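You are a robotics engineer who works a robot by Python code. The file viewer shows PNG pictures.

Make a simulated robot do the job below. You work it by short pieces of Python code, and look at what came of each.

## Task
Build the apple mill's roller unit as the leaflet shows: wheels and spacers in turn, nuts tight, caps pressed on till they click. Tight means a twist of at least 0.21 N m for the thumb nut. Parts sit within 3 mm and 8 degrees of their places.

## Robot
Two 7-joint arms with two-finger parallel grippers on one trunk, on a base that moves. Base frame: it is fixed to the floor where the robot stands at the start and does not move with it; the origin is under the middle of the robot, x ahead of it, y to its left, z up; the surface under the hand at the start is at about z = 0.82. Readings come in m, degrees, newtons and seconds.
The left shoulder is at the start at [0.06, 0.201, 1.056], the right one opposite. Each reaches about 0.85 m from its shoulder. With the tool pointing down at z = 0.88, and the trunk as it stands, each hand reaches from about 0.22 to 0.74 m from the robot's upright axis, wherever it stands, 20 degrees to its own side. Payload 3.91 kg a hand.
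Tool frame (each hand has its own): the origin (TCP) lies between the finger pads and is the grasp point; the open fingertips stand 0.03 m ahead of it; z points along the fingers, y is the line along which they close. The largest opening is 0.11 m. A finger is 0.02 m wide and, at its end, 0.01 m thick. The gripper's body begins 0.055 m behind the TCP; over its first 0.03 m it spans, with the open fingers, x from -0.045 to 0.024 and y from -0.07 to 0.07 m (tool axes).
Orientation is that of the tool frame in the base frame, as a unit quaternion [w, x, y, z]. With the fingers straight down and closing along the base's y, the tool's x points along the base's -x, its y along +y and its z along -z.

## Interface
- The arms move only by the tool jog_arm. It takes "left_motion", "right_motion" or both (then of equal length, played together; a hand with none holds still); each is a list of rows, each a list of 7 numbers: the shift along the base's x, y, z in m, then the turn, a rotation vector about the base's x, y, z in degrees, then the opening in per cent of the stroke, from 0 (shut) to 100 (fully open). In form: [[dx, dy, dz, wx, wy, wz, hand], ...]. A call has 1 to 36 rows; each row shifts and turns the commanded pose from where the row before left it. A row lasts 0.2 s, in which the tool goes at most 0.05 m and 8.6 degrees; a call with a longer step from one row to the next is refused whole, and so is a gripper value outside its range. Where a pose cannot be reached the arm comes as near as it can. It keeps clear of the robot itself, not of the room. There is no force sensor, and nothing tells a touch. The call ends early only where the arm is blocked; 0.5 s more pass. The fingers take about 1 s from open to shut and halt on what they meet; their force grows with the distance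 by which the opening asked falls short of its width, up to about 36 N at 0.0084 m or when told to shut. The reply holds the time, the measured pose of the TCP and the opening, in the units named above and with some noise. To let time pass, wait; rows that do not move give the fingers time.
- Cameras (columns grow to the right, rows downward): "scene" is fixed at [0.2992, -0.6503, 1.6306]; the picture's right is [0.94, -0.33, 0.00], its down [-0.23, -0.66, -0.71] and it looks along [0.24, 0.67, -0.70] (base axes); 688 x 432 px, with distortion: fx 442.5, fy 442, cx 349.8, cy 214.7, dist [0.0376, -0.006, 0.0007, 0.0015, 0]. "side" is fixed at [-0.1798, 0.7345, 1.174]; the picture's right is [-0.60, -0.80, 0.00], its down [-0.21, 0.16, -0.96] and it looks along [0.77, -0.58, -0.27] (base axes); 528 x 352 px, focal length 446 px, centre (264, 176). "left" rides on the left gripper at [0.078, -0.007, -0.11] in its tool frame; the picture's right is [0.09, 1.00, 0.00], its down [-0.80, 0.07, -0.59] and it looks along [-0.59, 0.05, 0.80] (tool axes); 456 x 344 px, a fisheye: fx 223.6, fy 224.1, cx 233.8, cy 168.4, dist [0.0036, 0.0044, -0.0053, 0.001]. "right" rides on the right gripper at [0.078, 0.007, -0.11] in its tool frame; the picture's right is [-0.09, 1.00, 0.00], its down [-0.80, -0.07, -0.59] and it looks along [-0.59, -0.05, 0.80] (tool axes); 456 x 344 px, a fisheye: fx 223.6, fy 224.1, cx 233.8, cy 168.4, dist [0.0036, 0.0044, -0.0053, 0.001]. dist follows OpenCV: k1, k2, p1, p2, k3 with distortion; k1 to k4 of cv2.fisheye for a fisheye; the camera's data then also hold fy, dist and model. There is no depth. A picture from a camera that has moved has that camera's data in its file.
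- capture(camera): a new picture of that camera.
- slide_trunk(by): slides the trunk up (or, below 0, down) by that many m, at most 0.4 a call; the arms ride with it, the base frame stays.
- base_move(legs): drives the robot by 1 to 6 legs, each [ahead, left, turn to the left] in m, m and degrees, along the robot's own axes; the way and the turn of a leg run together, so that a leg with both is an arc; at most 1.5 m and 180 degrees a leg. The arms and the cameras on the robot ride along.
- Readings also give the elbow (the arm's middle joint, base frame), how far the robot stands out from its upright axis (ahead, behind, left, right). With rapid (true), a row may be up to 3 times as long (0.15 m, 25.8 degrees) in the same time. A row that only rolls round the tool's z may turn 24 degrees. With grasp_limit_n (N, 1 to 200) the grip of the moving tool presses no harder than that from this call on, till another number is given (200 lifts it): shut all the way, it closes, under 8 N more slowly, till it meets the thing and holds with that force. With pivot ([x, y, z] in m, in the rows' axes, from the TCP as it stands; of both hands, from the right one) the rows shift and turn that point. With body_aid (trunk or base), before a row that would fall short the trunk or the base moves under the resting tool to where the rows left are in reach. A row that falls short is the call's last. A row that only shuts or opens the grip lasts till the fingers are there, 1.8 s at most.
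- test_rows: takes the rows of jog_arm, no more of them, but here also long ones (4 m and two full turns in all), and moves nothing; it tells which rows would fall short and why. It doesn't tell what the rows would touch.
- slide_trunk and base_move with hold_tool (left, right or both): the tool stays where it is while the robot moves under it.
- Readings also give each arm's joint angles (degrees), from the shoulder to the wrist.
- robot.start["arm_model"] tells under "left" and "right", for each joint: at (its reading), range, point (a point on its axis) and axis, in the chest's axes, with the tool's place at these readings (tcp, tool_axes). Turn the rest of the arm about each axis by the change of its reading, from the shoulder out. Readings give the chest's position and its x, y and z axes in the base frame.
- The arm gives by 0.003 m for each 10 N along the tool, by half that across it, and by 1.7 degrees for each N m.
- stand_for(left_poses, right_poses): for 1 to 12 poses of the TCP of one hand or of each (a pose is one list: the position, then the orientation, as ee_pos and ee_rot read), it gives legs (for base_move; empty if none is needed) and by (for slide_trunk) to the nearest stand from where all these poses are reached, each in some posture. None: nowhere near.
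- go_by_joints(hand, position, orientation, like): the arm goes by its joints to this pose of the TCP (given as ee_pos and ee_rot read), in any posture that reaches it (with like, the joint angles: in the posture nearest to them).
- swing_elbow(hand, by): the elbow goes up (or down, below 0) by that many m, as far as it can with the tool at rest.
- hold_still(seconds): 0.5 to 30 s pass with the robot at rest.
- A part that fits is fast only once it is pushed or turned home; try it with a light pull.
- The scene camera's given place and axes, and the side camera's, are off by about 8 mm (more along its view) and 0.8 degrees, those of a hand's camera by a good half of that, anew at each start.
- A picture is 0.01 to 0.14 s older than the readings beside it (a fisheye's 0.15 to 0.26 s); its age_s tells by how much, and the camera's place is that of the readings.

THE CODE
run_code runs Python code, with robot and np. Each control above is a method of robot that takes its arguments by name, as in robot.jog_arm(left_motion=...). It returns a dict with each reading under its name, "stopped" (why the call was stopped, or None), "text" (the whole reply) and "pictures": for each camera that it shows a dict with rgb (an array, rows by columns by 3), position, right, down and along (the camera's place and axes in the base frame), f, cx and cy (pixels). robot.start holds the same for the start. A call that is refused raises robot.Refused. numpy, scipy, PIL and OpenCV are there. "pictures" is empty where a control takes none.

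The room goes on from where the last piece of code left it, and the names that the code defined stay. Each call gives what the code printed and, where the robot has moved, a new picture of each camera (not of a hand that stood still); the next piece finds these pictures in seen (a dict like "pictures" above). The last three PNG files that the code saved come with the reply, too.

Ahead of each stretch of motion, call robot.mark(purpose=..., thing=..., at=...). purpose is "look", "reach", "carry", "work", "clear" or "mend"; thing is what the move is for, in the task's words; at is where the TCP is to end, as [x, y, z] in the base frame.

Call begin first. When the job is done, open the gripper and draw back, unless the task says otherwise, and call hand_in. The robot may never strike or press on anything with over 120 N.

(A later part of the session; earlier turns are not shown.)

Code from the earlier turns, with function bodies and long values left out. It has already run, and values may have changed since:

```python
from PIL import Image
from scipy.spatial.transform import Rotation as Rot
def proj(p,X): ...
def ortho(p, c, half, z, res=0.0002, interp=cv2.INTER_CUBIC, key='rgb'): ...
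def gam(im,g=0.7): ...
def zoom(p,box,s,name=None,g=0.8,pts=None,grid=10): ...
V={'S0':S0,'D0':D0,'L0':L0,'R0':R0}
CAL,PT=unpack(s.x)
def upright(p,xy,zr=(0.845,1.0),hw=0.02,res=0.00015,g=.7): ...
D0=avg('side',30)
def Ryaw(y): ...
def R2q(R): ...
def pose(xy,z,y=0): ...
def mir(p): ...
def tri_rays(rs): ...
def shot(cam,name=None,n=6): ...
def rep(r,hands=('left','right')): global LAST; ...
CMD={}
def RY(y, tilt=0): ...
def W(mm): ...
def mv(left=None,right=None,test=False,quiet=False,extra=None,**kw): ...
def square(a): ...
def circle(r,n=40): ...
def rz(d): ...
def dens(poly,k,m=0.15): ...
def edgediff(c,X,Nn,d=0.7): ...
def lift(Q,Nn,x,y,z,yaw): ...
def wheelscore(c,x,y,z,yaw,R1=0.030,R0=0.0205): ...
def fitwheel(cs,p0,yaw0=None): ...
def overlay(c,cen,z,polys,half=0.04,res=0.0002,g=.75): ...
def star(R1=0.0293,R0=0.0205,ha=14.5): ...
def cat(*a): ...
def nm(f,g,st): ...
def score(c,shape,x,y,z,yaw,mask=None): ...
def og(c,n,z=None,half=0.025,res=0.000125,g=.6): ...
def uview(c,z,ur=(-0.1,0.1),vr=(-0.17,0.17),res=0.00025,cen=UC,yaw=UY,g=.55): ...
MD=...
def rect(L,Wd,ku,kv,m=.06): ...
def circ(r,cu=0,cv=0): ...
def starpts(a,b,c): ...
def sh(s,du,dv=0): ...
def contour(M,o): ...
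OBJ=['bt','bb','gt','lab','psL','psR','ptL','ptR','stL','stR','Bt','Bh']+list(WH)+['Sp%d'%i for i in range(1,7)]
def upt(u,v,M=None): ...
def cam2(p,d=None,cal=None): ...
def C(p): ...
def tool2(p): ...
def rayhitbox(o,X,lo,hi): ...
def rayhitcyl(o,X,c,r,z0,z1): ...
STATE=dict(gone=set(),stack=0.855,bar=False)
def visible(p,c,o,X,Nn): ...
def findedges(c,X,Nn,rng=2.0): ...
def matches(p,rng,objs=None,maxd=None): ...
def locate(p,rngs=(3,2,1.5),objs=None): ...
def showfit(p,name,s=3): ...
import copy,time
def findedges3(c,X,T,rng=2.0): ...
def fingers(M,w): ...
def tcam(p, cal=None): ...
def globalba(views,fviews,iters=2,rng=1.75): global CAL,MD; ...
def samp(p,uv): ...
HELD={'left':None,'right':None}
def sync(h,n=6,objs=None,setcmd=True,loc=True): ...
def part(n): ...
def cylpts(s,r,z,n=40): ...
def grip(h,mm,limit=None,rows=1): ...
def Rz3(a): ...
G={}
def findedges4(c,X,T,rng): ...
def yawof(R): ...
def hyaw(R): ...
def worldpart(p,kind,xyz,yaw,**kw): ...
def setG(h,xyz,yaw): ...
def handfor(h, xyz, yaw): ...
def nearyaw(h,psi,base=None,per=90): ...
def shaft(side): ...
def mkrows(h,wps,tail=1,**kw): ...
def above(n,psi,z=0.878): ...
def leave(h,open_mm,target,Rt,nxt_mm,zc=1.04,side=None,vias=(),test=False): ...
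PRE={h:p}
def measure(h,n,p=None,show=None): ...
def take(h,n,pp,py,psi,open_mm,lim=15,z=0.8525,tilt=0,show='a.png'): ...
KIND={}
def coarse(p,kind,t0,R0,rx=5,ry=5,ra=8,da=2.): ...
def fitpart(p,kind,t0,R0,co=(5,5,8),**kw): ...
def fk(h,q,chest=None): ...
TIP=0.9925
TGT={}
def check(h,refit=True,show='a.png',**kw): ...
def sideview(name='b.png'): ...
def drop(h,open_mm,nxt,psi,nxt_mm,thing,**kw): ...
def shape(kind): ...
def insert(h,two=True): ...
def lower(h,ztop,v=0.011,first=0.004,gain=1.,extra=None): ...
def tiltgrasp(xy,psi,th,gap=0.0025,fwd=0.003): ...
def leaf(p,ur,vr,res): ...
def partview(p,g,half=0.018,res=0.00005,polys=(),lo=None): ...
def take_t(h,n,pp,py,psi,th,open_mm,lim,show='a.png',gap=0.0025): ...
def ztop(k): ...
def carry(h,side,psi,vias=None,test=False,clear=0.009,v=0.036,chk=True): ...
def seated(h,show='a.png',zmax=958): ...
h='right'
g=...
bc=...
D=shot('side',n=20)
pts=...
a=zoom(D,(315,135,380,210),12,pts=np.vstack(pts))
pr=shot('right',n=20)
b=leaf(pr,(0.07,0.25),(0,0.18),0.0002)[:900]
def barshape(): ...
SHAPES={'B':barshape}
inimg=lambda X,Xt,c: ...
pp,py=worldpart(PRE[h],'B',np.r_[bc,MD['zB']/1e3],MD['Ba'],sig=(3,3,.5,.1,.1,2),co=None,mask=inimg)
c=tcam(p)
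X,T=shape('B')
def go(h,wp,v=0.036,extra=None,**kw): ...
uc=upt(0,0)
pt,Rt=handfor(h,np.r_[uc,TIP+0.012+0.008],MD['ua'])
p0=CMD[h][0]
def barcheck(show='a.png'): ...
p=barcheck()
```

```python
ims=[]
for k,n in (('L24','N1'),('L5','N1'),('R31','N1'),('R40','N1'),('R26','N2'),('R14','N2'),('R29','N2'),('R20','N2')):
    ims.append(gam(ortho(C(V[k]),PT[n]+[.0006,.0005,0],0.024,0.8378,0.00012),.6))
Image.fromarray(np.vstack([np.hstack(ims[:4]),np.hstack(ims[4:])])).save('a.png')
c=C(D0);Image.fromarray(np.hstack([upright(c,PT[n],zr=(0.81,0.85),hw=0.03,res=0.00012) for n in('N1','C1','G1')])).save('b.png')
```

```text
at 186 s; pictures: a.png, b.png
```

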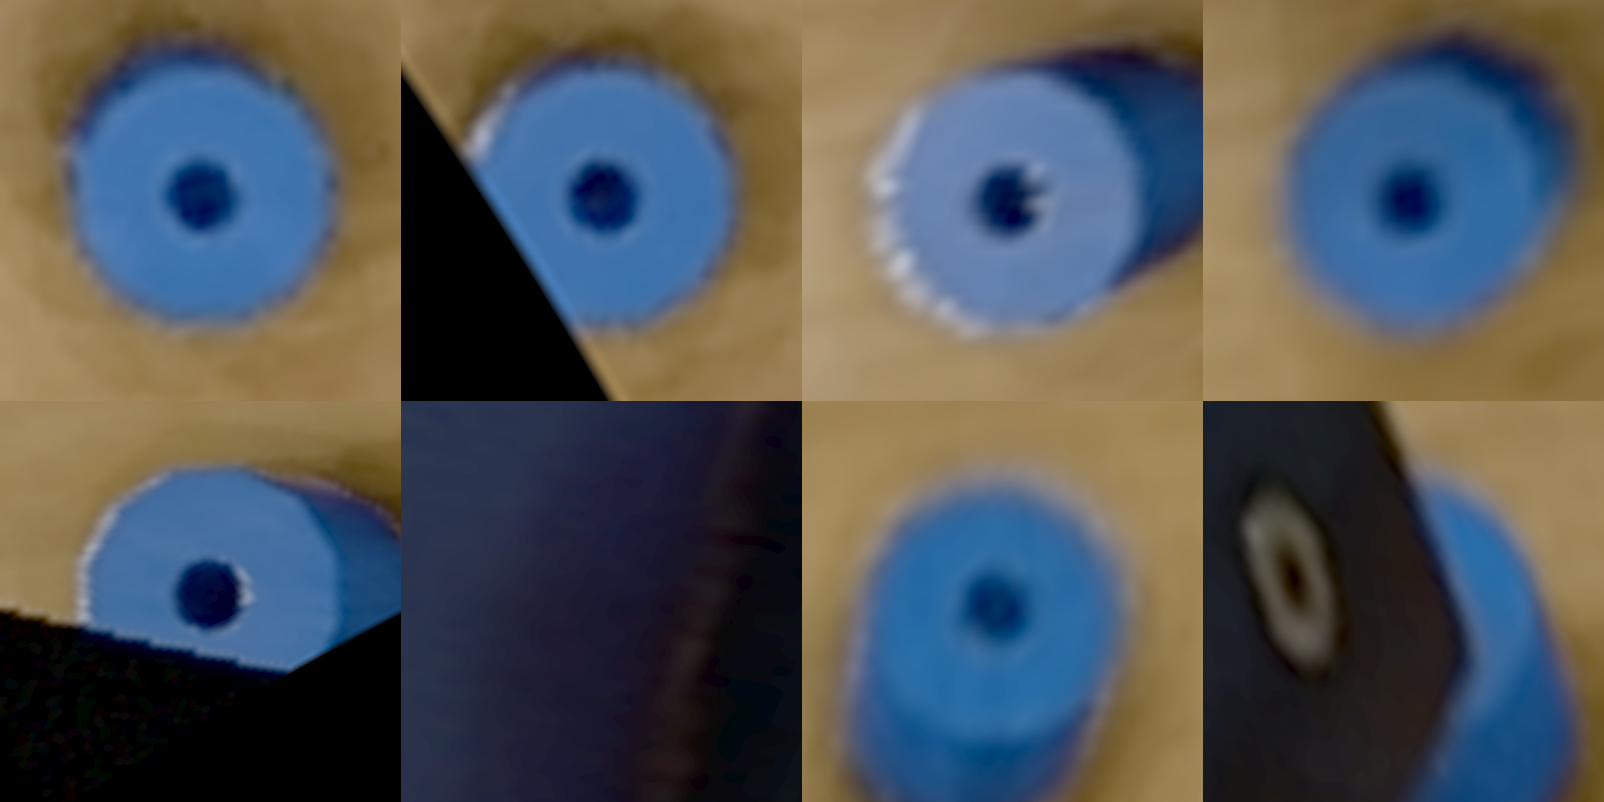

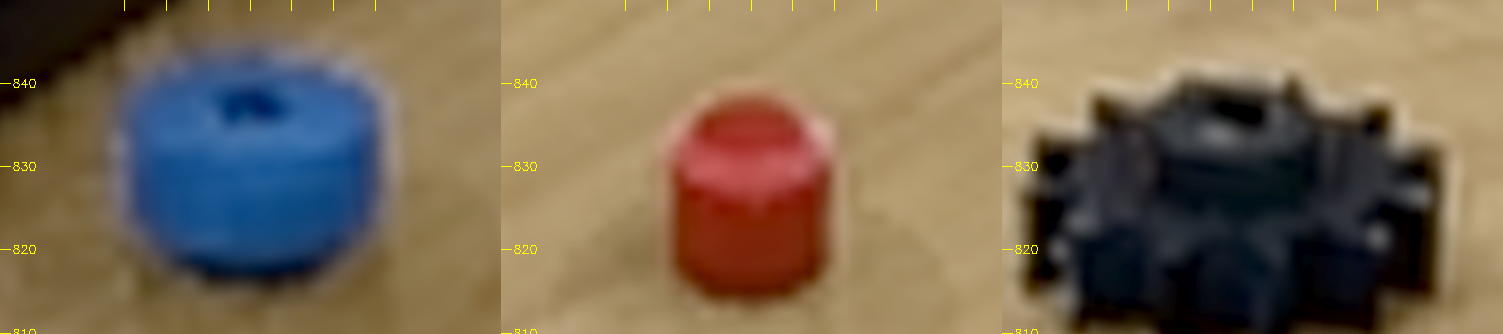

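```python
MD.update(N1x=349.5,N1y=66.6,N2x=719.,N2y=-207.6,zN=837.6,rN=4.2,RN=15.8,BW=44.0)
_contour=contour
def contour(M,o):
    if o in('N1','N2'):
        s=lift(*circ(M['rN']),M[o+'x'],M[o+'y'],M['zN'],0); return s[0]/1e3,s[1]
    if o in('N1o','N2o'):
        s=lift(*circ(M['RN']),M[o[:2]+'x'],M[o[:2]+'y'],M['zN']-.5,0); return s[0]/1e3,s[1]
    if o[0]=='W':
        X,Nn=_contour(M,o); X=X.copy(); X[:-20,2]-=0.0009; return X,Nn
    return _contour(M,o)
_vis=visible
def visible(p,c,o,X,Nn):
    ok=_vis(p,c,o,X,Nn)
    if o in('N1o','N2o'): ok&=((c['position']-X)*Nn).sum(1)<0
    return ok
OBJ+=['N1','N2','N1o','N2o'];MD['zw']=834.9
for k in V:
    if 'state' in V[k] and k[0] in 'LR' and 'W4' not in V[k]['state']['gone'] and k not in('L27','L28'): V[k]['state']['gone'].add('W4')
M_old=dict(MD);CAL_old=copy.deepcopy(CAL)
t0=time.time()
globalba(['S0','D0','L0','R0','L1','R1','L3','R2','R3','R6','R7','L6','L7','R12','R18','L13','R21','R24','L25','R30','L31','L36','R36','R38','R27'],['L1','R1','L2','R2','R3','L10','R10'],iters=2,rng=1.5);print(time.time()-t0)
```

```text
{'ux': ((483.84), (0.26)), 'uy': ((5.86), (0.26)), 'ua': ((9.17), (0.07)), 'zt': ((820.88), (0.61)), 'bL': ((297.35), (0.54)), 'bW': ((157.82), (0.31)), 'bu': ((0.1), (0.09)), 'zb': ((836.96), (0.65)), 'gL': ((229.65), (0.37)), 'gW': ((79.87), (0.17)), 'zg': ((854.24), (0.59)), 'lu': ((-59.67), (0.12)), 'lL': ((100.14), (0.27)), 'lW': ((22.28), (0.12)), 'zl': ((839.52), (0.59)), 'pS': ((91.79), (0.14)), 'zps': ((952.03), (0.58)), 'rps': ((8.81), (0.06)), 'zpt': ((976.86), (0.54)), 'rpt': ((3.29), (0.09)), 'sS': ((22.87), (0.08)), 'zst': ((992.23), (0.55)), 'rst': ((1.97), (0.13)), 'Bx': ((684.38), (0.39)), 'By': ((18.04), (0.34)), 'Ba': ((9.09), (0.09)), 'BL': ((229.2), (0.47)), 'BW': ((43.51), (0.22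)), 'zB': ((844.92), (0.55)), 'rh1': ((4.43), (0.06)), 'rh2': ((6.27), (0.06)), 'wR1': ((31.24), (0.31)), 'wR0': ((20.69), (1.83)), 'wha': ((16.03), (4.66)), 'hole': ((12.36), (0.1)), 'zw': ((835.05), (0.54)), 'sR': ((14.98), (0.09)), 'zs': ((835.3), (0.61)), 'W1x': ((387.4), (0.64)), 'W1y': ((517.65), (0.69)), 'W1a': ((54.5), (0.31)), 'W2x': ((422.58), (0.49)), 'W2y': ((362.47), (0.5)), 'W2a': ((39.86), (0.3)), 'W3x': ((557.8), (0.54)), 'W3y': ((334.6), (0.56)), 'W3a': ((15.63), (0.67)), 'W5x': ((548.42), (0.43)), 'W5y': ((-218.58), (0.43)), 'W5a': ((-1.72), (0.28)), 'W6x': ((608.71), (0.55)), 'W6y': ((-316.62), (0.53)), 'W6a': ((45.1), (0.3)), 'Sp1x': ((597.76), (0.98)), 'Sp1y': ((581.94), (0.85)), 'Sp1a': ((5.78), (4.01)), 'Sp2x': ((642.58), (0.49)), 'Sp2y': ((229.34), (0.51)), 'Sp2a': ((0.24), (2.96)), 'Sp3x': ((602.33), (0.35)), 'Sp3y': ((58.52), (0.34)), 'Sp3a': ((48.76), (2.49)), 'Sp4x': ((470.66), (0.56)), 'Sp4y': ((-281.82), (0.6)), 'Sp4a': ((-18.56), (4.17)), 'Sp5x': ((711.69), (0.76)), 'Sp5y': ((-378.32), (0.69)), 'Sp5a': ((-13.44), (4.17)), 'Sp6x': ((840.22), (0.79)), 'Sp6y': ((-303.63), (0.62)), 'Sp6a': ((44.87), (2.65)), 'fw0': ((9.53), (0.15)), 'fw1': ((9.88), (0.19)), 'fz': ((29.78), (0.36)), 'fy': ((0.47), (0.09)), 'W4x': ((838.21), (1.27)), 'W4y': ((310.15), (1.12)), 'W4a': ((18.5), (5.0)), 'N1x': ((349.15), (0.34)), 'N1y': ((66.25), (0.33)), 'N2x': ((719.66), (0.59)), 'N2y': ((-206.47), (0.51)), 'zN': ((837.05), (0.55)), 'rN': ((4.01), (0.08)), 'RN': ((15.55), (0.13))}
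scene [7.7564 6.2338 4.371 ] [1.2796 0.0089 0.3002] [1.56 1.36 1.33 0.07 0.08 0.06]
side [ 1.2184 -0.1862  1.7219] [-0.2657 -0.0218 -0.2184] [1.36 0.99 1.44 0.06 0.08 0.05]
left [ 0.5381 -5.198  -1.1442] [-0.0807 -0.3983 -0.0933] [0.21 0.32 0.45 0.07 0.07 0.07]
right [-2.94   -0.7895 -4.4547] [ 0.1143  0.1687 -0.0844] [0.19 0.31 0.47 0.06 0.06 0.07]
L0 [ 0.03  0.1   0.02  0.   -0.05  0.06]
R0 [ 0.31  0.08 -0.18  0.04 -0.01  0.05]
L1 [-0.06 -0.02  0.03 -0.06 -0.02  0.06]
R1 [ 0.18  0.49 -0.34  0.05 -0.03 -0.03]
L3 [ 0.02 -1.19 -0.53 -0.06 -0.03  0.04]
R2 [ 0.98  1.46 -1.01  0.03 -0.02  0.01]
R3 [ 0.07 -0.32 -1.81  0.02  0.04 -0.04]
R6 [ 0.11  0.25  0.18  0.09 -0.02  0.05]
R7 [ 0.22  0.17  1.82  0.02  0.15 -0.05]
L6 [ 1.19  1.54  0.53  0.14 -0.08 -0.02]
L7 [ 0.13  0.3  -0.18  0.02  0.01 -0.01]
R12 [-0.56 -0.52  0.81 -0.05 -0.16 -0.  ]
R18 [ 1.27  1.28 -0.04  0.09 -0.17 -0.08]
L13 [-0.5  -0.26 -0.15  0.    0.01  0.03]
R21 [-0.4  -0.39  0.69 -0.04 -0.04 -0.02]
R24 [ 0.11 -0.29  0.22 -0.05  0.09  0.  ]
L25 [-0.39  0.44  0.11 -0.02 -0.06 -0.07]
R30 [-1.19 -1.32 -0.14 -0.03 -0.03  0.08]
L31 [ 0.82 -0.07 -0.33  0.02 -0.03 -0.05]
L36 [-0.67 -0.31  1.    0.06  0.04 -0.03]
R36 [-0.76 -0.88 -0.08 -0.01  0.02  0.06]
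R38 [-0.31 -0.82  0.47  0.01 -0.01  0.01]
R27 [-0.76  0.38 -0.89  0.    0.02  0.  ]
35.43655872344971
at 186 s; pictures: none, as the robot has not moved
```

```python
p=V['R40'];p['dp']=np.zeros(6);locate(p);print(p['dp'],p['fit']);CMD[h][0],CMD[h][1]=tool2(p)
uc=upt(0,0);TGT[h]=(uc,MD['ua']);MD['BW']=43.9
Rg=RY(99.044).T@Rz3(9.044)
for sg in (.1,2):
    g=fitpart(p,'B',G[h][0],Rg,co=None,sig=(3,3,3,sg,sg,2),mask=inimg)
    t,R=CMD[h][:2];top=t+R@g[0];Rw=R@g[1];print(((top-np.r_[uc,0])*1e3).round(2),round(yawof(Rw)-MD['ua'],2),np.degrees(Rw[:2,2]).round(2))
    if sg==.1: G[h]=g
def barpts(z=0):
    t,R=CMD[h][:2];top=t+R@G[h][0];Rw=R@G[h][1];Q,_=rect(MD['BL'],MD['BW'],5,14,0.0);return top+np.c_[Q/1e3,np.full(len(Q),z)]@Rw.T
D=shot('side',n=12);S=shot('scene',n=12)
zoom(D,(300,115,395,175),13,'a.png',pts=proj(C(D),np.vstack([barpts(0),barpts(-.012)])))
zoom(S,(295,160,370,240),11,'b.png',pts=proj(C(S),barpts(0)))
```

```text
[ 2.0314  0.0006  1.0186 -0.0044 -0.1386  0.0431] (71, 0.12)
  part fit d [ 0.08  0.2  -0.22  0.02 -0.01 -0.06] n 111 med 0.25 in tool [ 1.13 -0.02 19.07]
[  -0.5     3.22 1010.91] -0.09 [0.09 0.18]
  part fit d [-0.08 -0.06  0.01  0.27 -1.39 -0.05] n 112 med 0.24 in tool [ 1.19  0.06 19.06]
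[  -0.57    3.15 1010.92] -0.08 [-1.24 -0.29]
at 186 s; pictures: a.png, b.png
```

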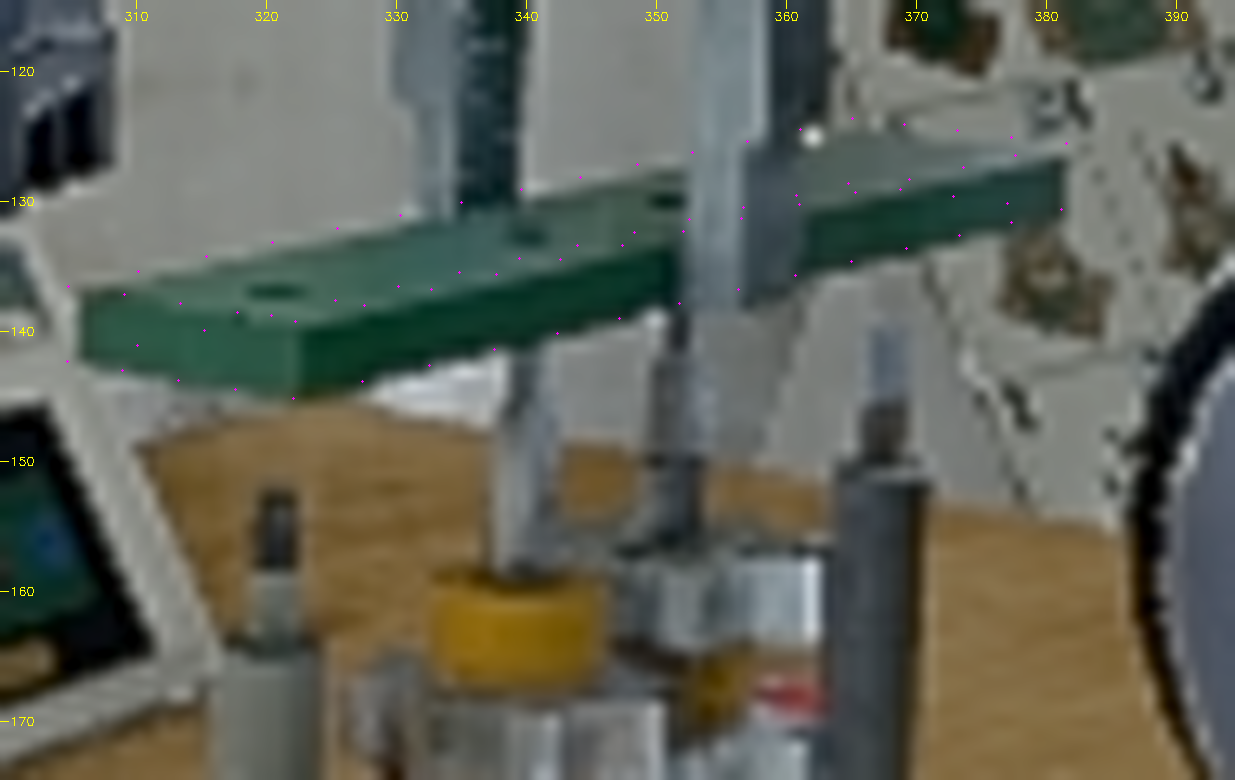

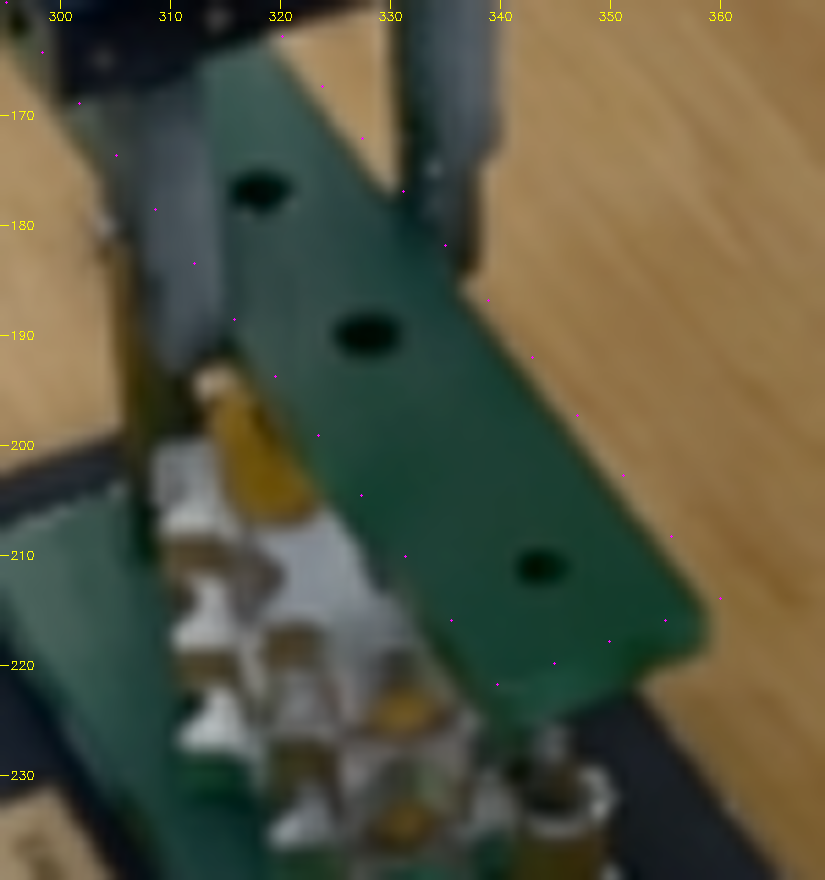

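```python
def barcheck(show='a.png'):
    p=sync(h);t,R=CMD[h][:2]
    g=fitpart(p,'B',*G[h],co=None,sig=(1,1,1,1,.1,1),mask=inimg);top=t+R@G[h][0];Rw=R@G[h][1]
    print('bar-unit',((top-np.r_[uc,0])*1e3).round(2),'yaw',round(yawof(Rw)-MD['ua'],2),'tilt',np.degrees(Rw[:2,2]).round(2),'ends',[((top+Rw@[0,s*MD['pS']/1e3,0]-np.r_[upt(0,s*MD['pS']),0])*1e3).round(2) for s in(1,-1)])
    c=C(p);pts=np.vstack([proj(c,cylpts(shaft(s_),0.002,0.9922,10)) for s_ in 'LR']+[proj(c,cylpts(upt(0,-MD['pS']),0.0033,0.9769,12))])
    zoom(p,(190,0,290,200),6,show,pts=pts,g=.6);return p
lower(h,0.9845+0.012,gain=0.75,first=0.005,v=0.008)
p=barcheck()
```

```text
t 187.6 stopped None
  right [0.4799, 0.0072, 1.0149] [0.003, 0.761, -0.648, 0.0] w 0.0438 j [-25.4, 33.9, 15.6, 96.9, -26.3, 66.3, -45.5]
R41 fit (69, 0.12) dp [ 0.46 -0.01 -0.3   0.   -0.03  0.02] true-cmd [-2.06 -0.52 -0.24] [-0.12  0.2  -0.16] read-true [-1.6 -0.1 -0.4]
  part fit d [-0.03 -0.29  0.36  0.11 -0.   -0.01] n 102 med 0.25 in tool [ 1.42  0.02 18.71]
bar-unit [ -2.26   0.24 996.26] yaw -0.16 tilt [0.2  0.12] ends [array([ -2.  ,   0.29, 996.13]), array([ -2.52,   0.2 , 996.4 ])]
at 188 s; pictures: scene, right, side, a.png
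```

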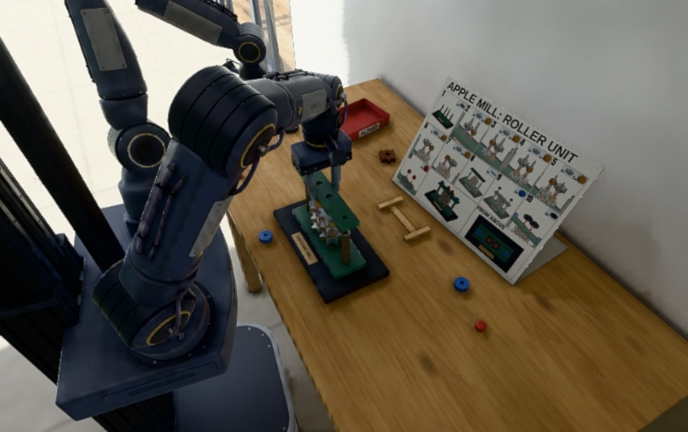

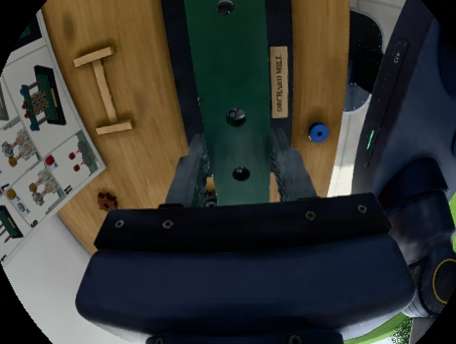

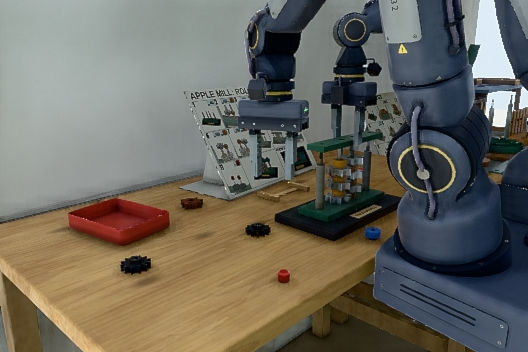

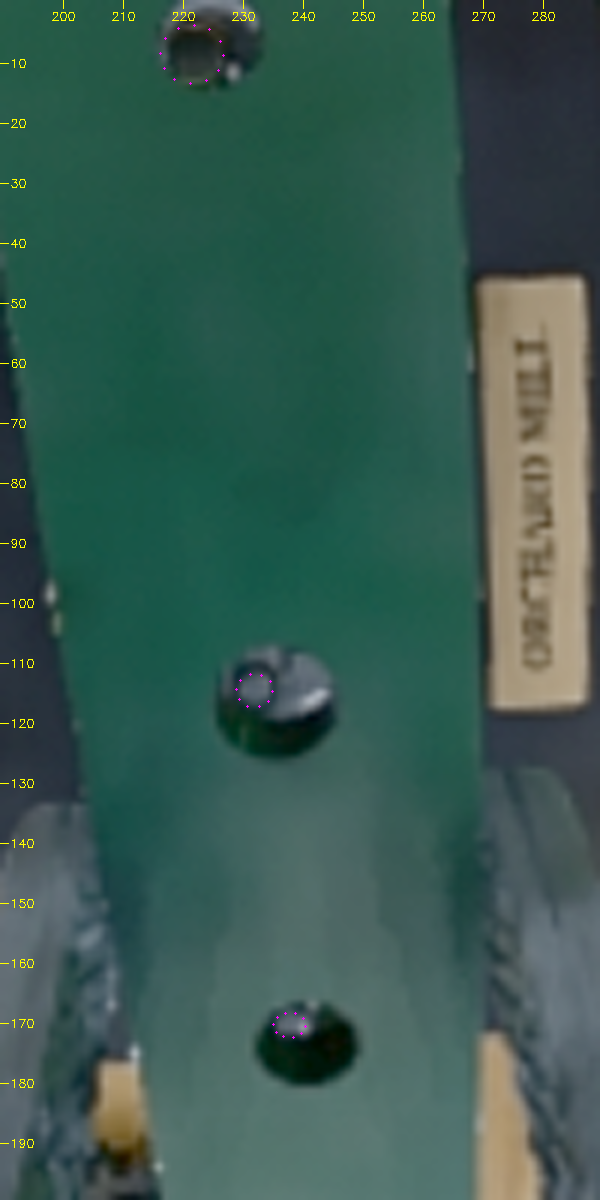

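```python
lower(h,0.9785+0.012,gain=0.8,first=0.0012,v=0.003)
p=barcheck()
```

```text
t 188.7 stopped None
  right [0.4831, 0.0075, 1.0108] [-0.002, 0.763, -0.646, 0.001] w 0.0438 j [-25.0, 34.1, 15.4, 97.2, -26.9, 65.2, -46.0]
R42 fit (79, 0.12) dp [ 0.73 -0.63  0.27 -0.02 -0.05 -0.01] true-cmd [ 2.04 -0.53  1.08] [ 0.07 -0.3   0.35] read-true [-2.1  1.   0.2]
  part fit d [ 0.   -0.05 -0.16  0.35 -0.    0.06] n 102 med 0.25 in tool [ 1.17 -0.02 19.23]
bar-unit [  1.7   -0.46 991.58] yaw 0.35 tilt [-0.3  -0.07] ends [array([  1.15,  -0.55, 991.61]), array([  2.24,  -0.37, 991.54])]
at 189 s; pictures: scene, right, side, a.png
```

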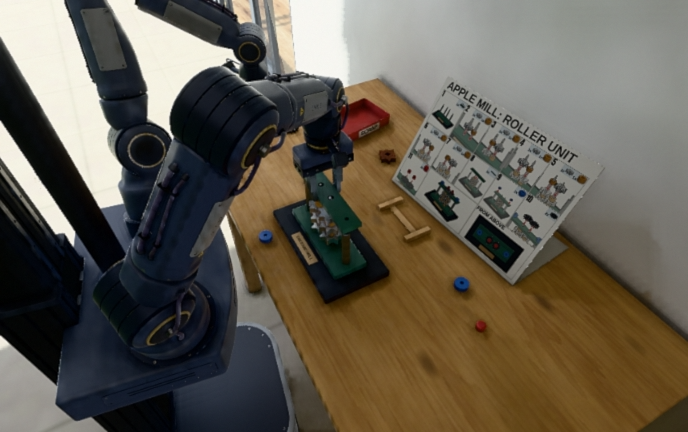

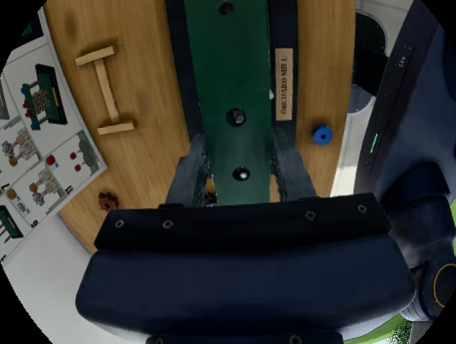

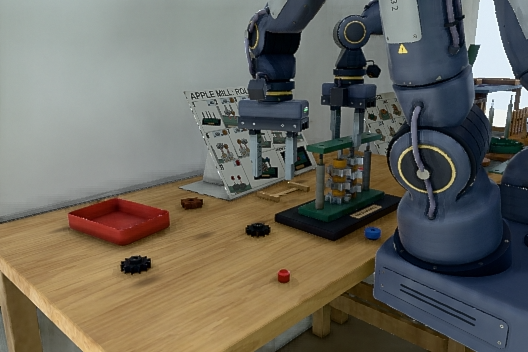

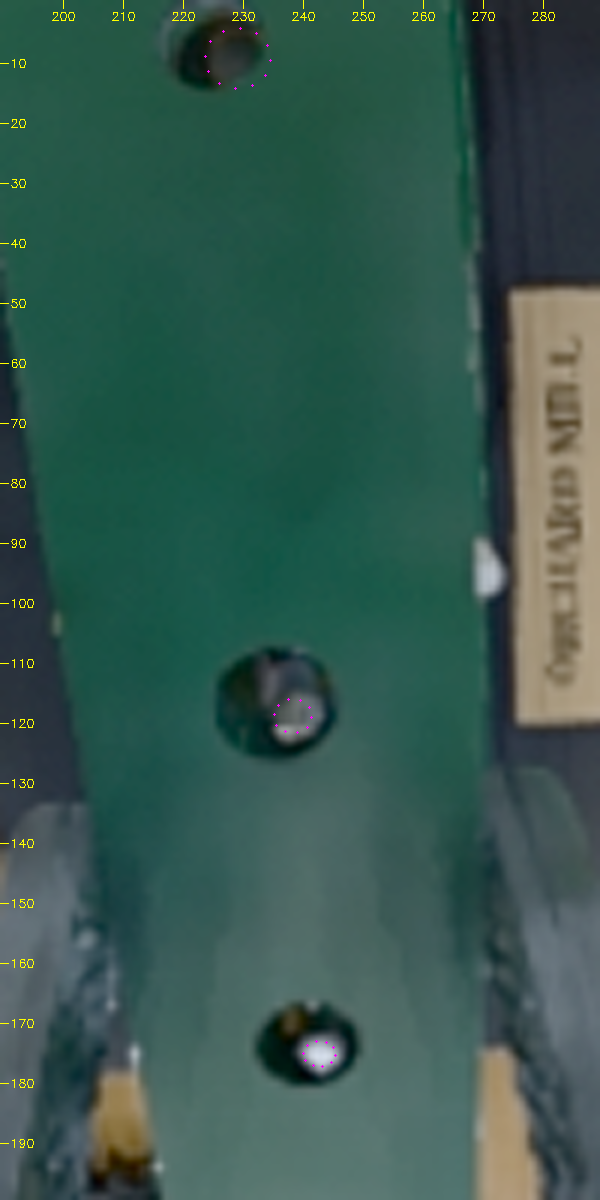

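```python
def lower2(h,ztop,v=0.006,first=0.002,gain=.55,rgain=.55,extra=None,xy=None):
    sx,yw=TGT[h]; t,R=CMD[h][:2]; cur=t+R@G[h][0]; xy=cur[:2]+gain*(sx-cur[:2])
    Rt=Rz3(yw)@G[h][1].T; Rt=Rot.from_rotvec(rgain*Rot.from_matrix(Rt@R.T).as_rotvec()).as_matrix()@R
    return mv(**{h:[(np.r_[xy,cur[2]-first]-Rt@G[h][0],Rt,None),(np.r_[xy,ztop]-Rt@G[h][0],Rt,None)]},v=v,smooth=0.002,extra=extra)
lower2(h,0.9640,v=0.004,first=0.001,gain=0.6)
p=barcheck()
D=shot('side',n=12);zoom(D,(300,125,395,185),13,'b.png')
```

```text
t 190.8 stopped None
  right [0.482, 0.006, 0.9841] [-0.001, 0.761, -0.649, 0.001] w 0.0438 j [-24.8, 36.2, 14.4, 99.7, -28.3, 60.9, -44.3]
R43 fit (78, 0.12) dp [ 0.7   0.3  -0.41 -0.06  0.01  0.05] true-cmd [-0.74  0.43  0.85] [-0.03 -0.1  -0.3 ] read-true [-1.5 -1.2  0.2]
  part fit d [ 0.25 -0.31 -0.09 -0.77  0.   -0.35] n 88 med 0.3 in tool [ 1.44 -0.26 19.16]
bar-unit [ -0.04   0.24 964.85] yaw -0.14 tilt [-0.23  0.  ] ends [array([  0.18,   0.27, 964.79]), array([ -0.26,   0.2 , 964.91])]
at 191 s; pictures: scene, right, side, a.png, b.png
```

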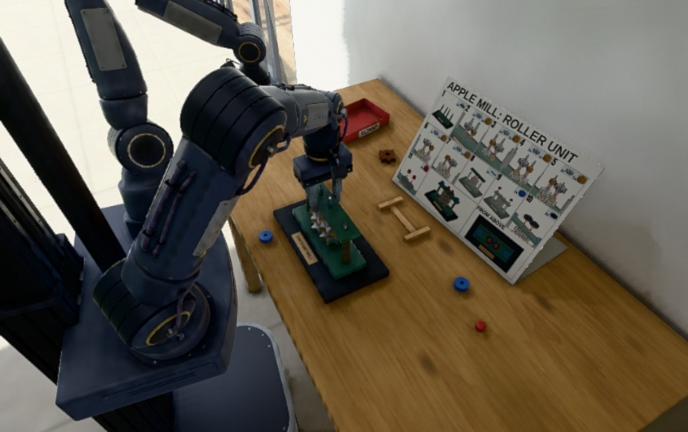

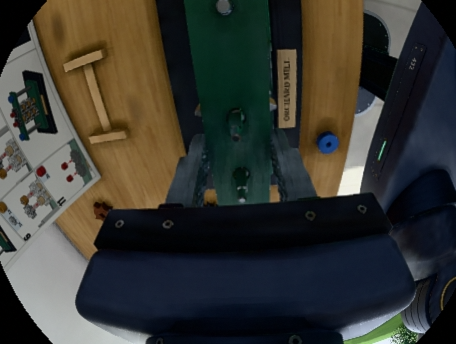

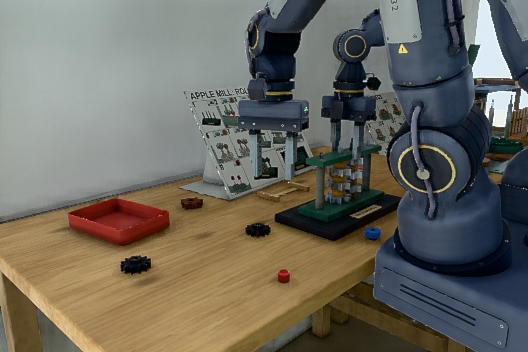

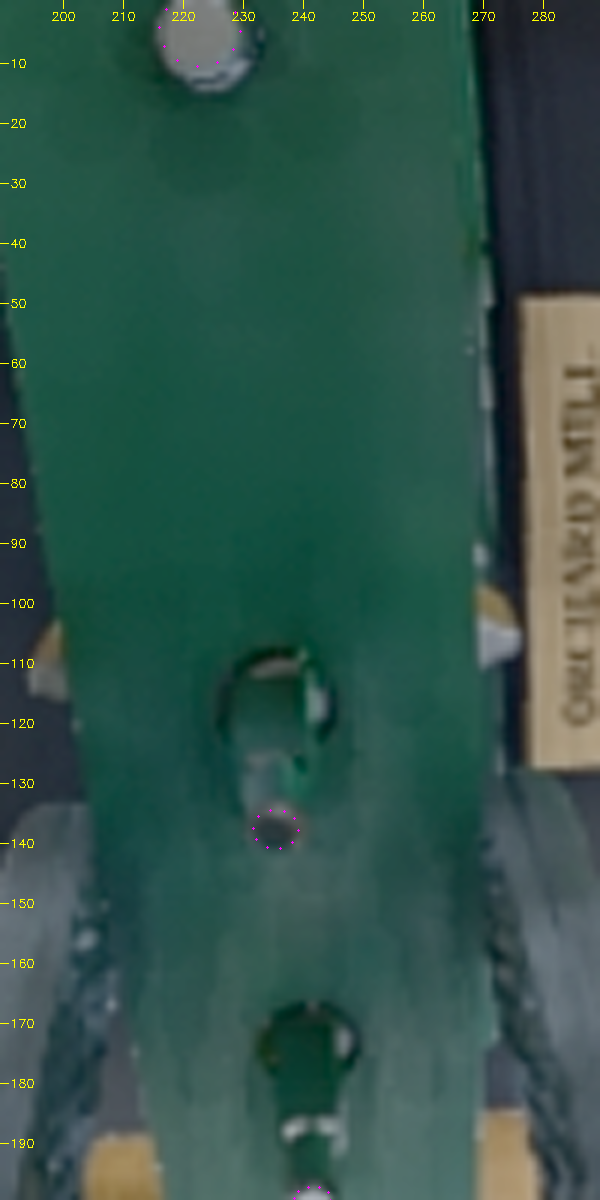

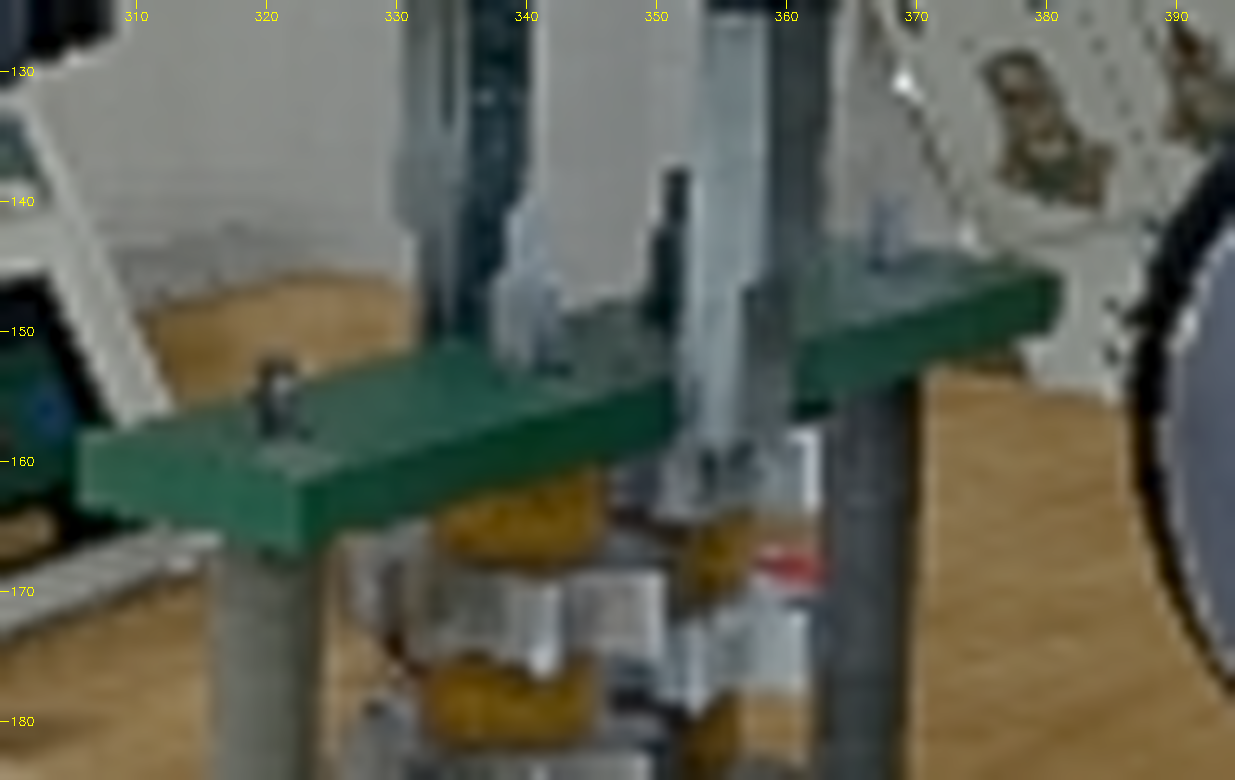

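```python
STATE['bar']=True;STATE['gone']|={'psL','psR'}
p0=CMD[h][0];robot.mark(purpose='clear',thing='top bar',at=[float(p0[0]),float(p0[1]),1.04])
tg=np.r_[part('N2'),0.88]
t=leave(h,58,tg,RY(150),50,test=True)
grip(h,58);HELD[h]=None
robot.mark(purpose='reach',thing='thumb nut',at=[float(a) for a in tg])
leave(h,58,tg,RY(150),50);PRE[h]=sync(h);showfit(PRE[h],'a.png')
D=shot('side',n=16);Dbar=D;c=C(D)
Q,_=rect(MD['BL'],44,4,10,0.0);Pb=Q/1e3@rz(MD['ua']).T+uc
zoom(D,(300,125,395,185),13,'b.png',pts=proj(c,np.vstack([np.c_[Pb,np.full(len(Pb),z)] for z in(0.9515,0.9635)])))
```

```text
14 every row is in reach
t 191.6 stopped None
  right [0.4816, 0.0058, 0.9841] [-0.001, 0.761, -0.649, -0.002] w 0.0584 j [-24.5, 36.2, 14.5, 99.5, -28.0, 61.0, -44.7]
t 195.4 stopped None
  right [0.7182, -0.2071, 0.8785] [0.002, 0.966, -0.257, -0.001] w 0.0495 j [6.9, 62.1, 17.4, 54.4, -38.3, 70.2, -133.4]
R44 fit (25, 0.24) dp [-0.61  1.25 -0.78  0.01 -0.   -0.  ] true-cmd [-0.54  1.32 -2.16] [-0.18  0.23  0.09] read-true [-0.9 -2.   0.7]
at 195 s; pictures: scene, right, side, a.png, b.png
```

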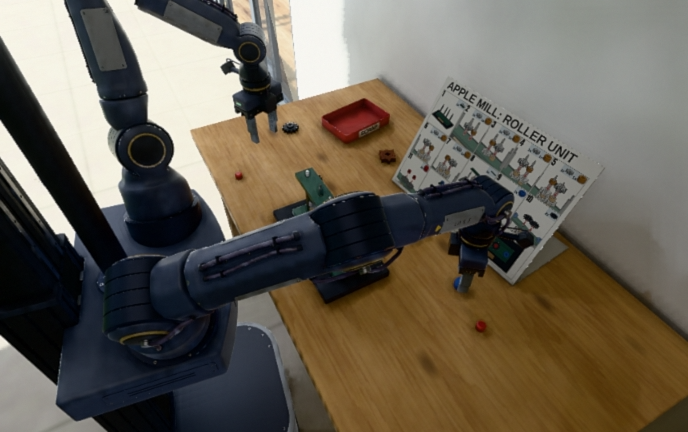

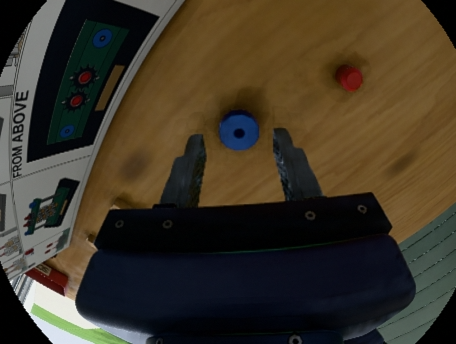

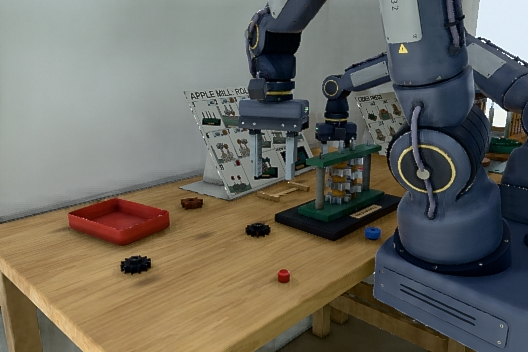

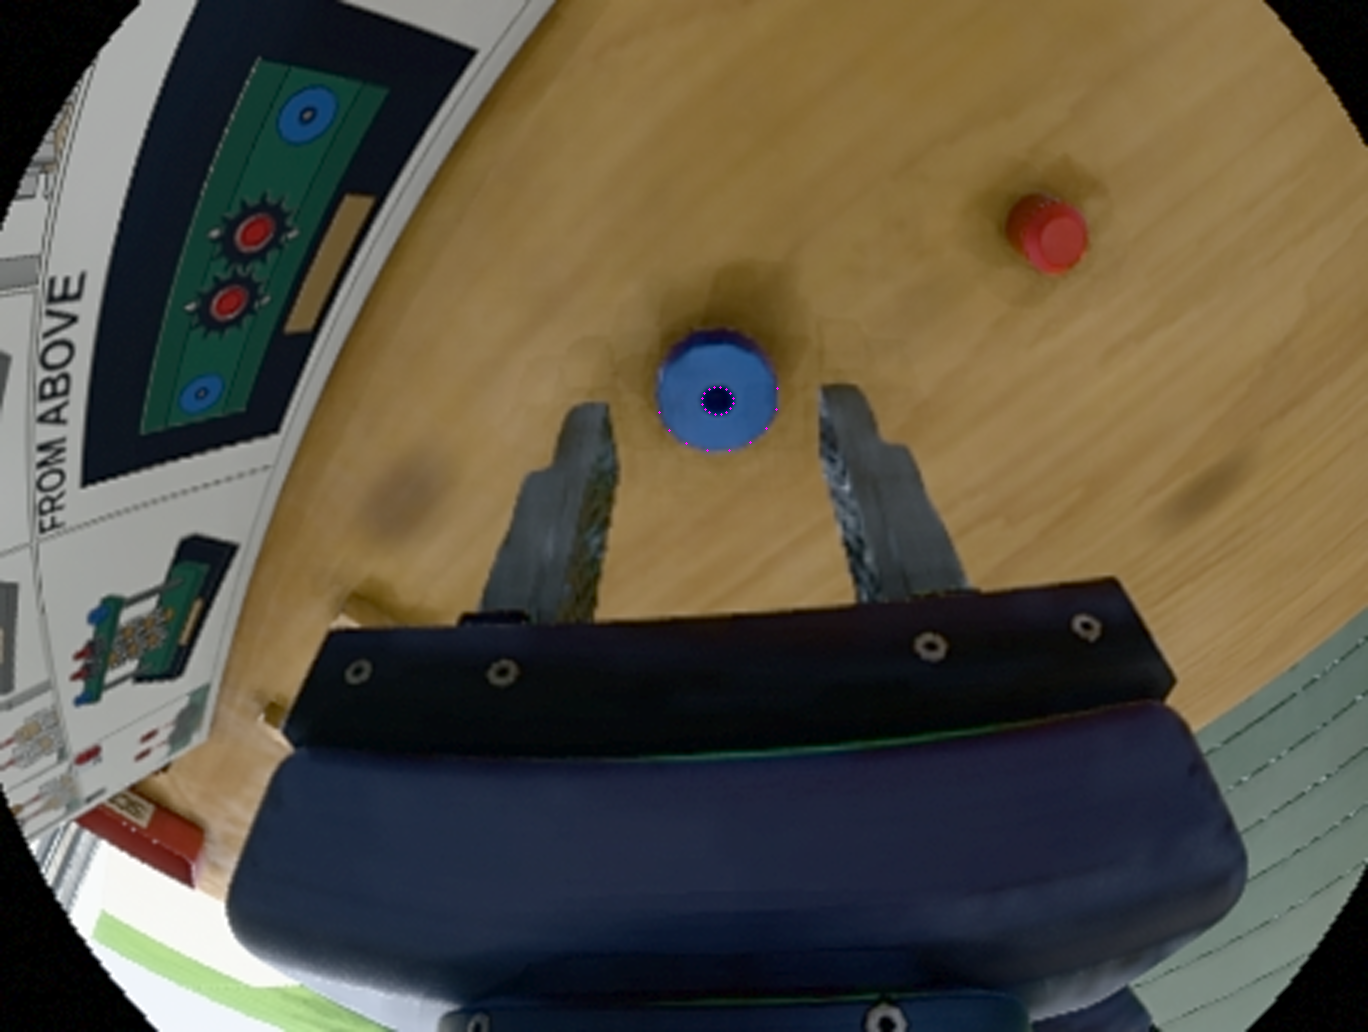

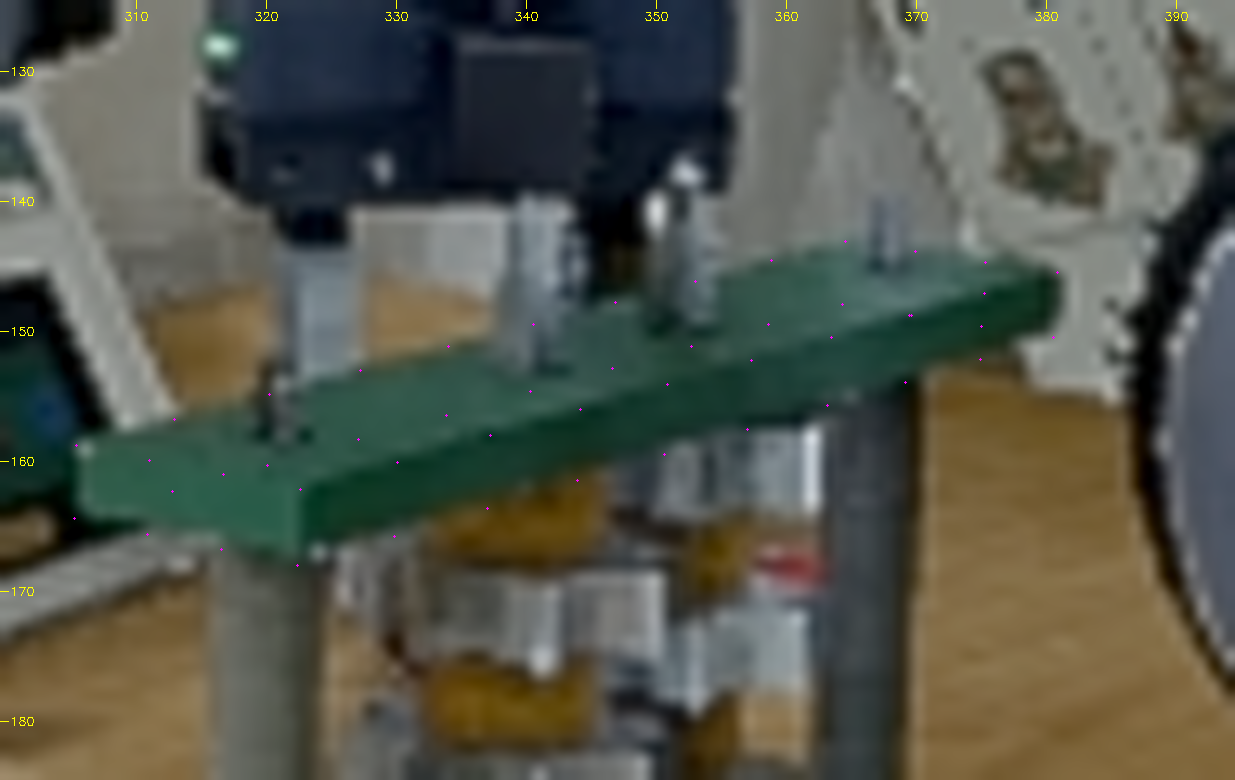

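```python
def nutshape():
    cc=circle(1,32); Q,Nn=cat((cc*MD['rN'],cc),(cc*MD['RN'],cc)); Z=np.r_[np.zeros(32),np.full(32,-.0005)]
    return np.c_[Q/1e3,Z],np.c_[-Nn[:,1],Nn[:,0],np.zeros(len(Q))]
SHAPES['N']=nutshape
nutmask=lambda X,Xt,c:(np.linalg.norm(X[:,:2],axis=1)<0.008)|(Xt[:,0]-Xt[:,0].mean()<0.002)
def takenut(h,n,psi,lim):
    pp,_=worldpart(PRE[h],'N',np.r_[part(n),MD['zN']/1e3],0,sig=(3,3,.3,.05,.05,.1),co=(3,3,0),mask=nutmask);print(pp)
    z=0.8535;robot.mark(purpose='reach',thing='thumb nut',at=[float(pp[0]),float(pp[1]),z])
    mv(**{h:[(np.r_[pp[:2],z+.016],RY(psi),W(46)),(np.r_[pp[:2],z],RY(psi),W(46))]},v=0.02,smooth=0.008,quiet=True)
    grip(h,0,lim);STATE['gone']|={n,n+'o'};HELD[h]=((-.02,-.02,.013),(.02,.02,.036));KIND[h]='N'
    setG(h,pp,0);G[h]=(G[h][0]*[1,0,1],G[h][1])
    p=sync(h,setcmd=False,loc=False,n=12);G[h]=fitpart(p,'N',*G[h],co=(3,3,0),sig=(3,3,.6,.1,.1,.1),mask=nutmask,show='a.png',half=.022)
    Image.fromarray(partview(p,G[h],half=0.02,polys=[circle(0.004),circle(0.016)])).save('b.png');return p
p=takenut(h,'N2',150,24)
```

```text
coarse [-0.2 -0.2 -0. ] -0.0
  part fit d [0.24 0.18 0.11 0.   0.   0.  ] n 49 med 0.21 in tool [ 1.25  0.68 40.68]
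[ 0.7197 -0.2065  0.8372]
t 198.0 stopped None
  right [0.7185, -0.2052, 0.8547] [-0.001, 0.966, -0.26, -0.002] w 0.03 j [7.7, 64.1, 17.0, 54.8, -38.5, 67.6, -133.1]
R45 fit None dp [0. 0. 0. 0. 0. 0.] true-cmd [ 0.38 -0.25  0.75] [ 0.29  0.2  -0.12] read-true [-1.6  1.5  0.5]
  coarse [ 1.2 -0.9  0. ] 0.0
  part fit d [ 0.32 -0.04  0.3   0.    0.    0.  ] n 43 med 0.14 in tool [ 1.78  0.05 16.04]
at 198 s; pictures: scene, right, side, a.png, b.png
```

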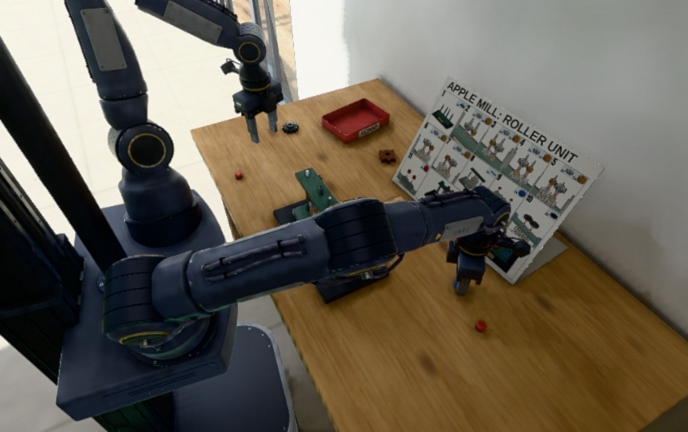

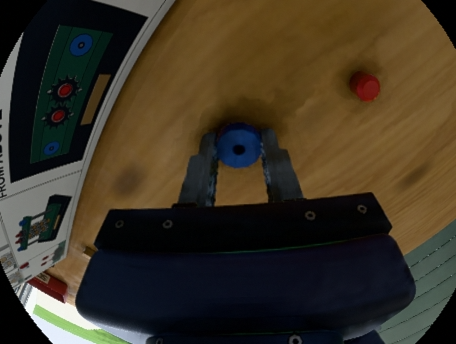

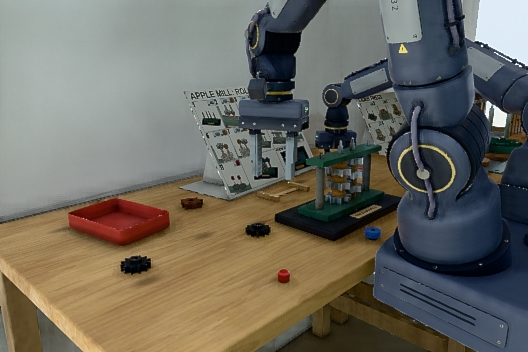

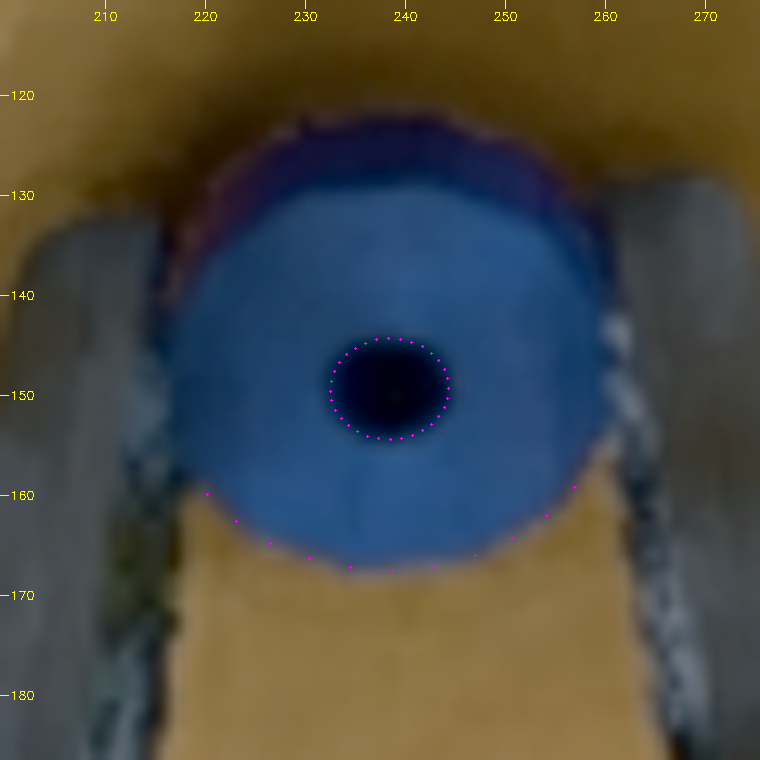

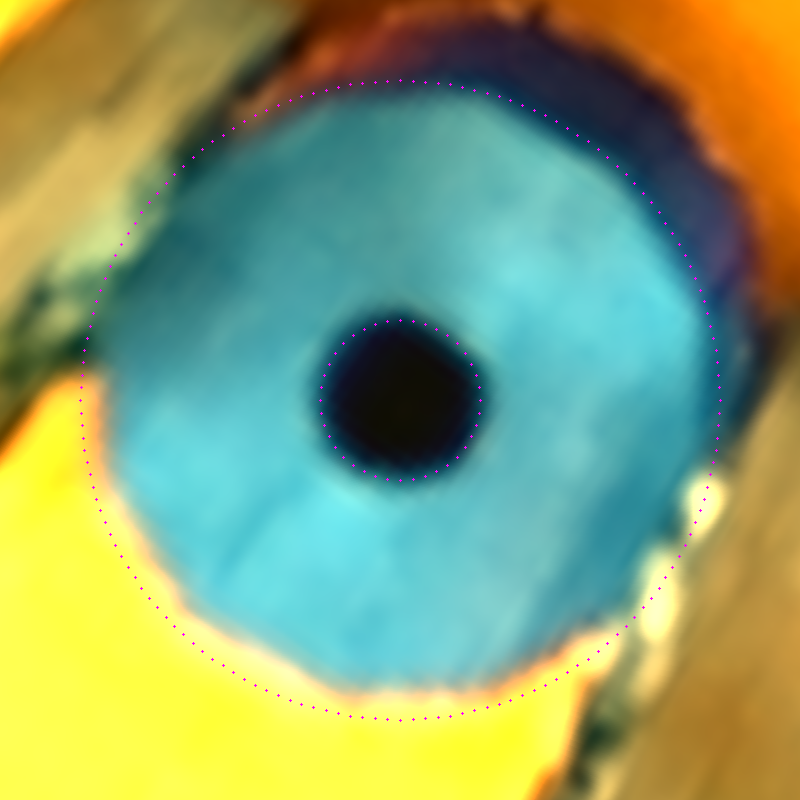

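```python
NH=0.0185
def post(side): return upt(0,MD['pS']*(1 if side=='L' else -1))
def nutpose(h,xy,ztop_,psi):
    R=RY(psi); return np.r_[xy,ztop_]-R@G[h][0],R
px=post('R');p0=CMD[h][0]
def nutcarry(psi):
    pt,Rt=nutpose(h,px,0.977+NH+0.007,psi)
    return [(p0+[0,0,.035],None,None),(np.r_[0.60,-0.15,1.02],RY(150+(psi-150)*.7),None),(pt+[.012,-.006,.014],Rt,None),(pt,Rt,None)]
for psi in (190,200,210): mv(right=nutcarry(psi),test=True)
```

```text
12 every row is in reach
12 every row is in reach
13 every row is in reach
at 198 s; pictures: scene, side
```

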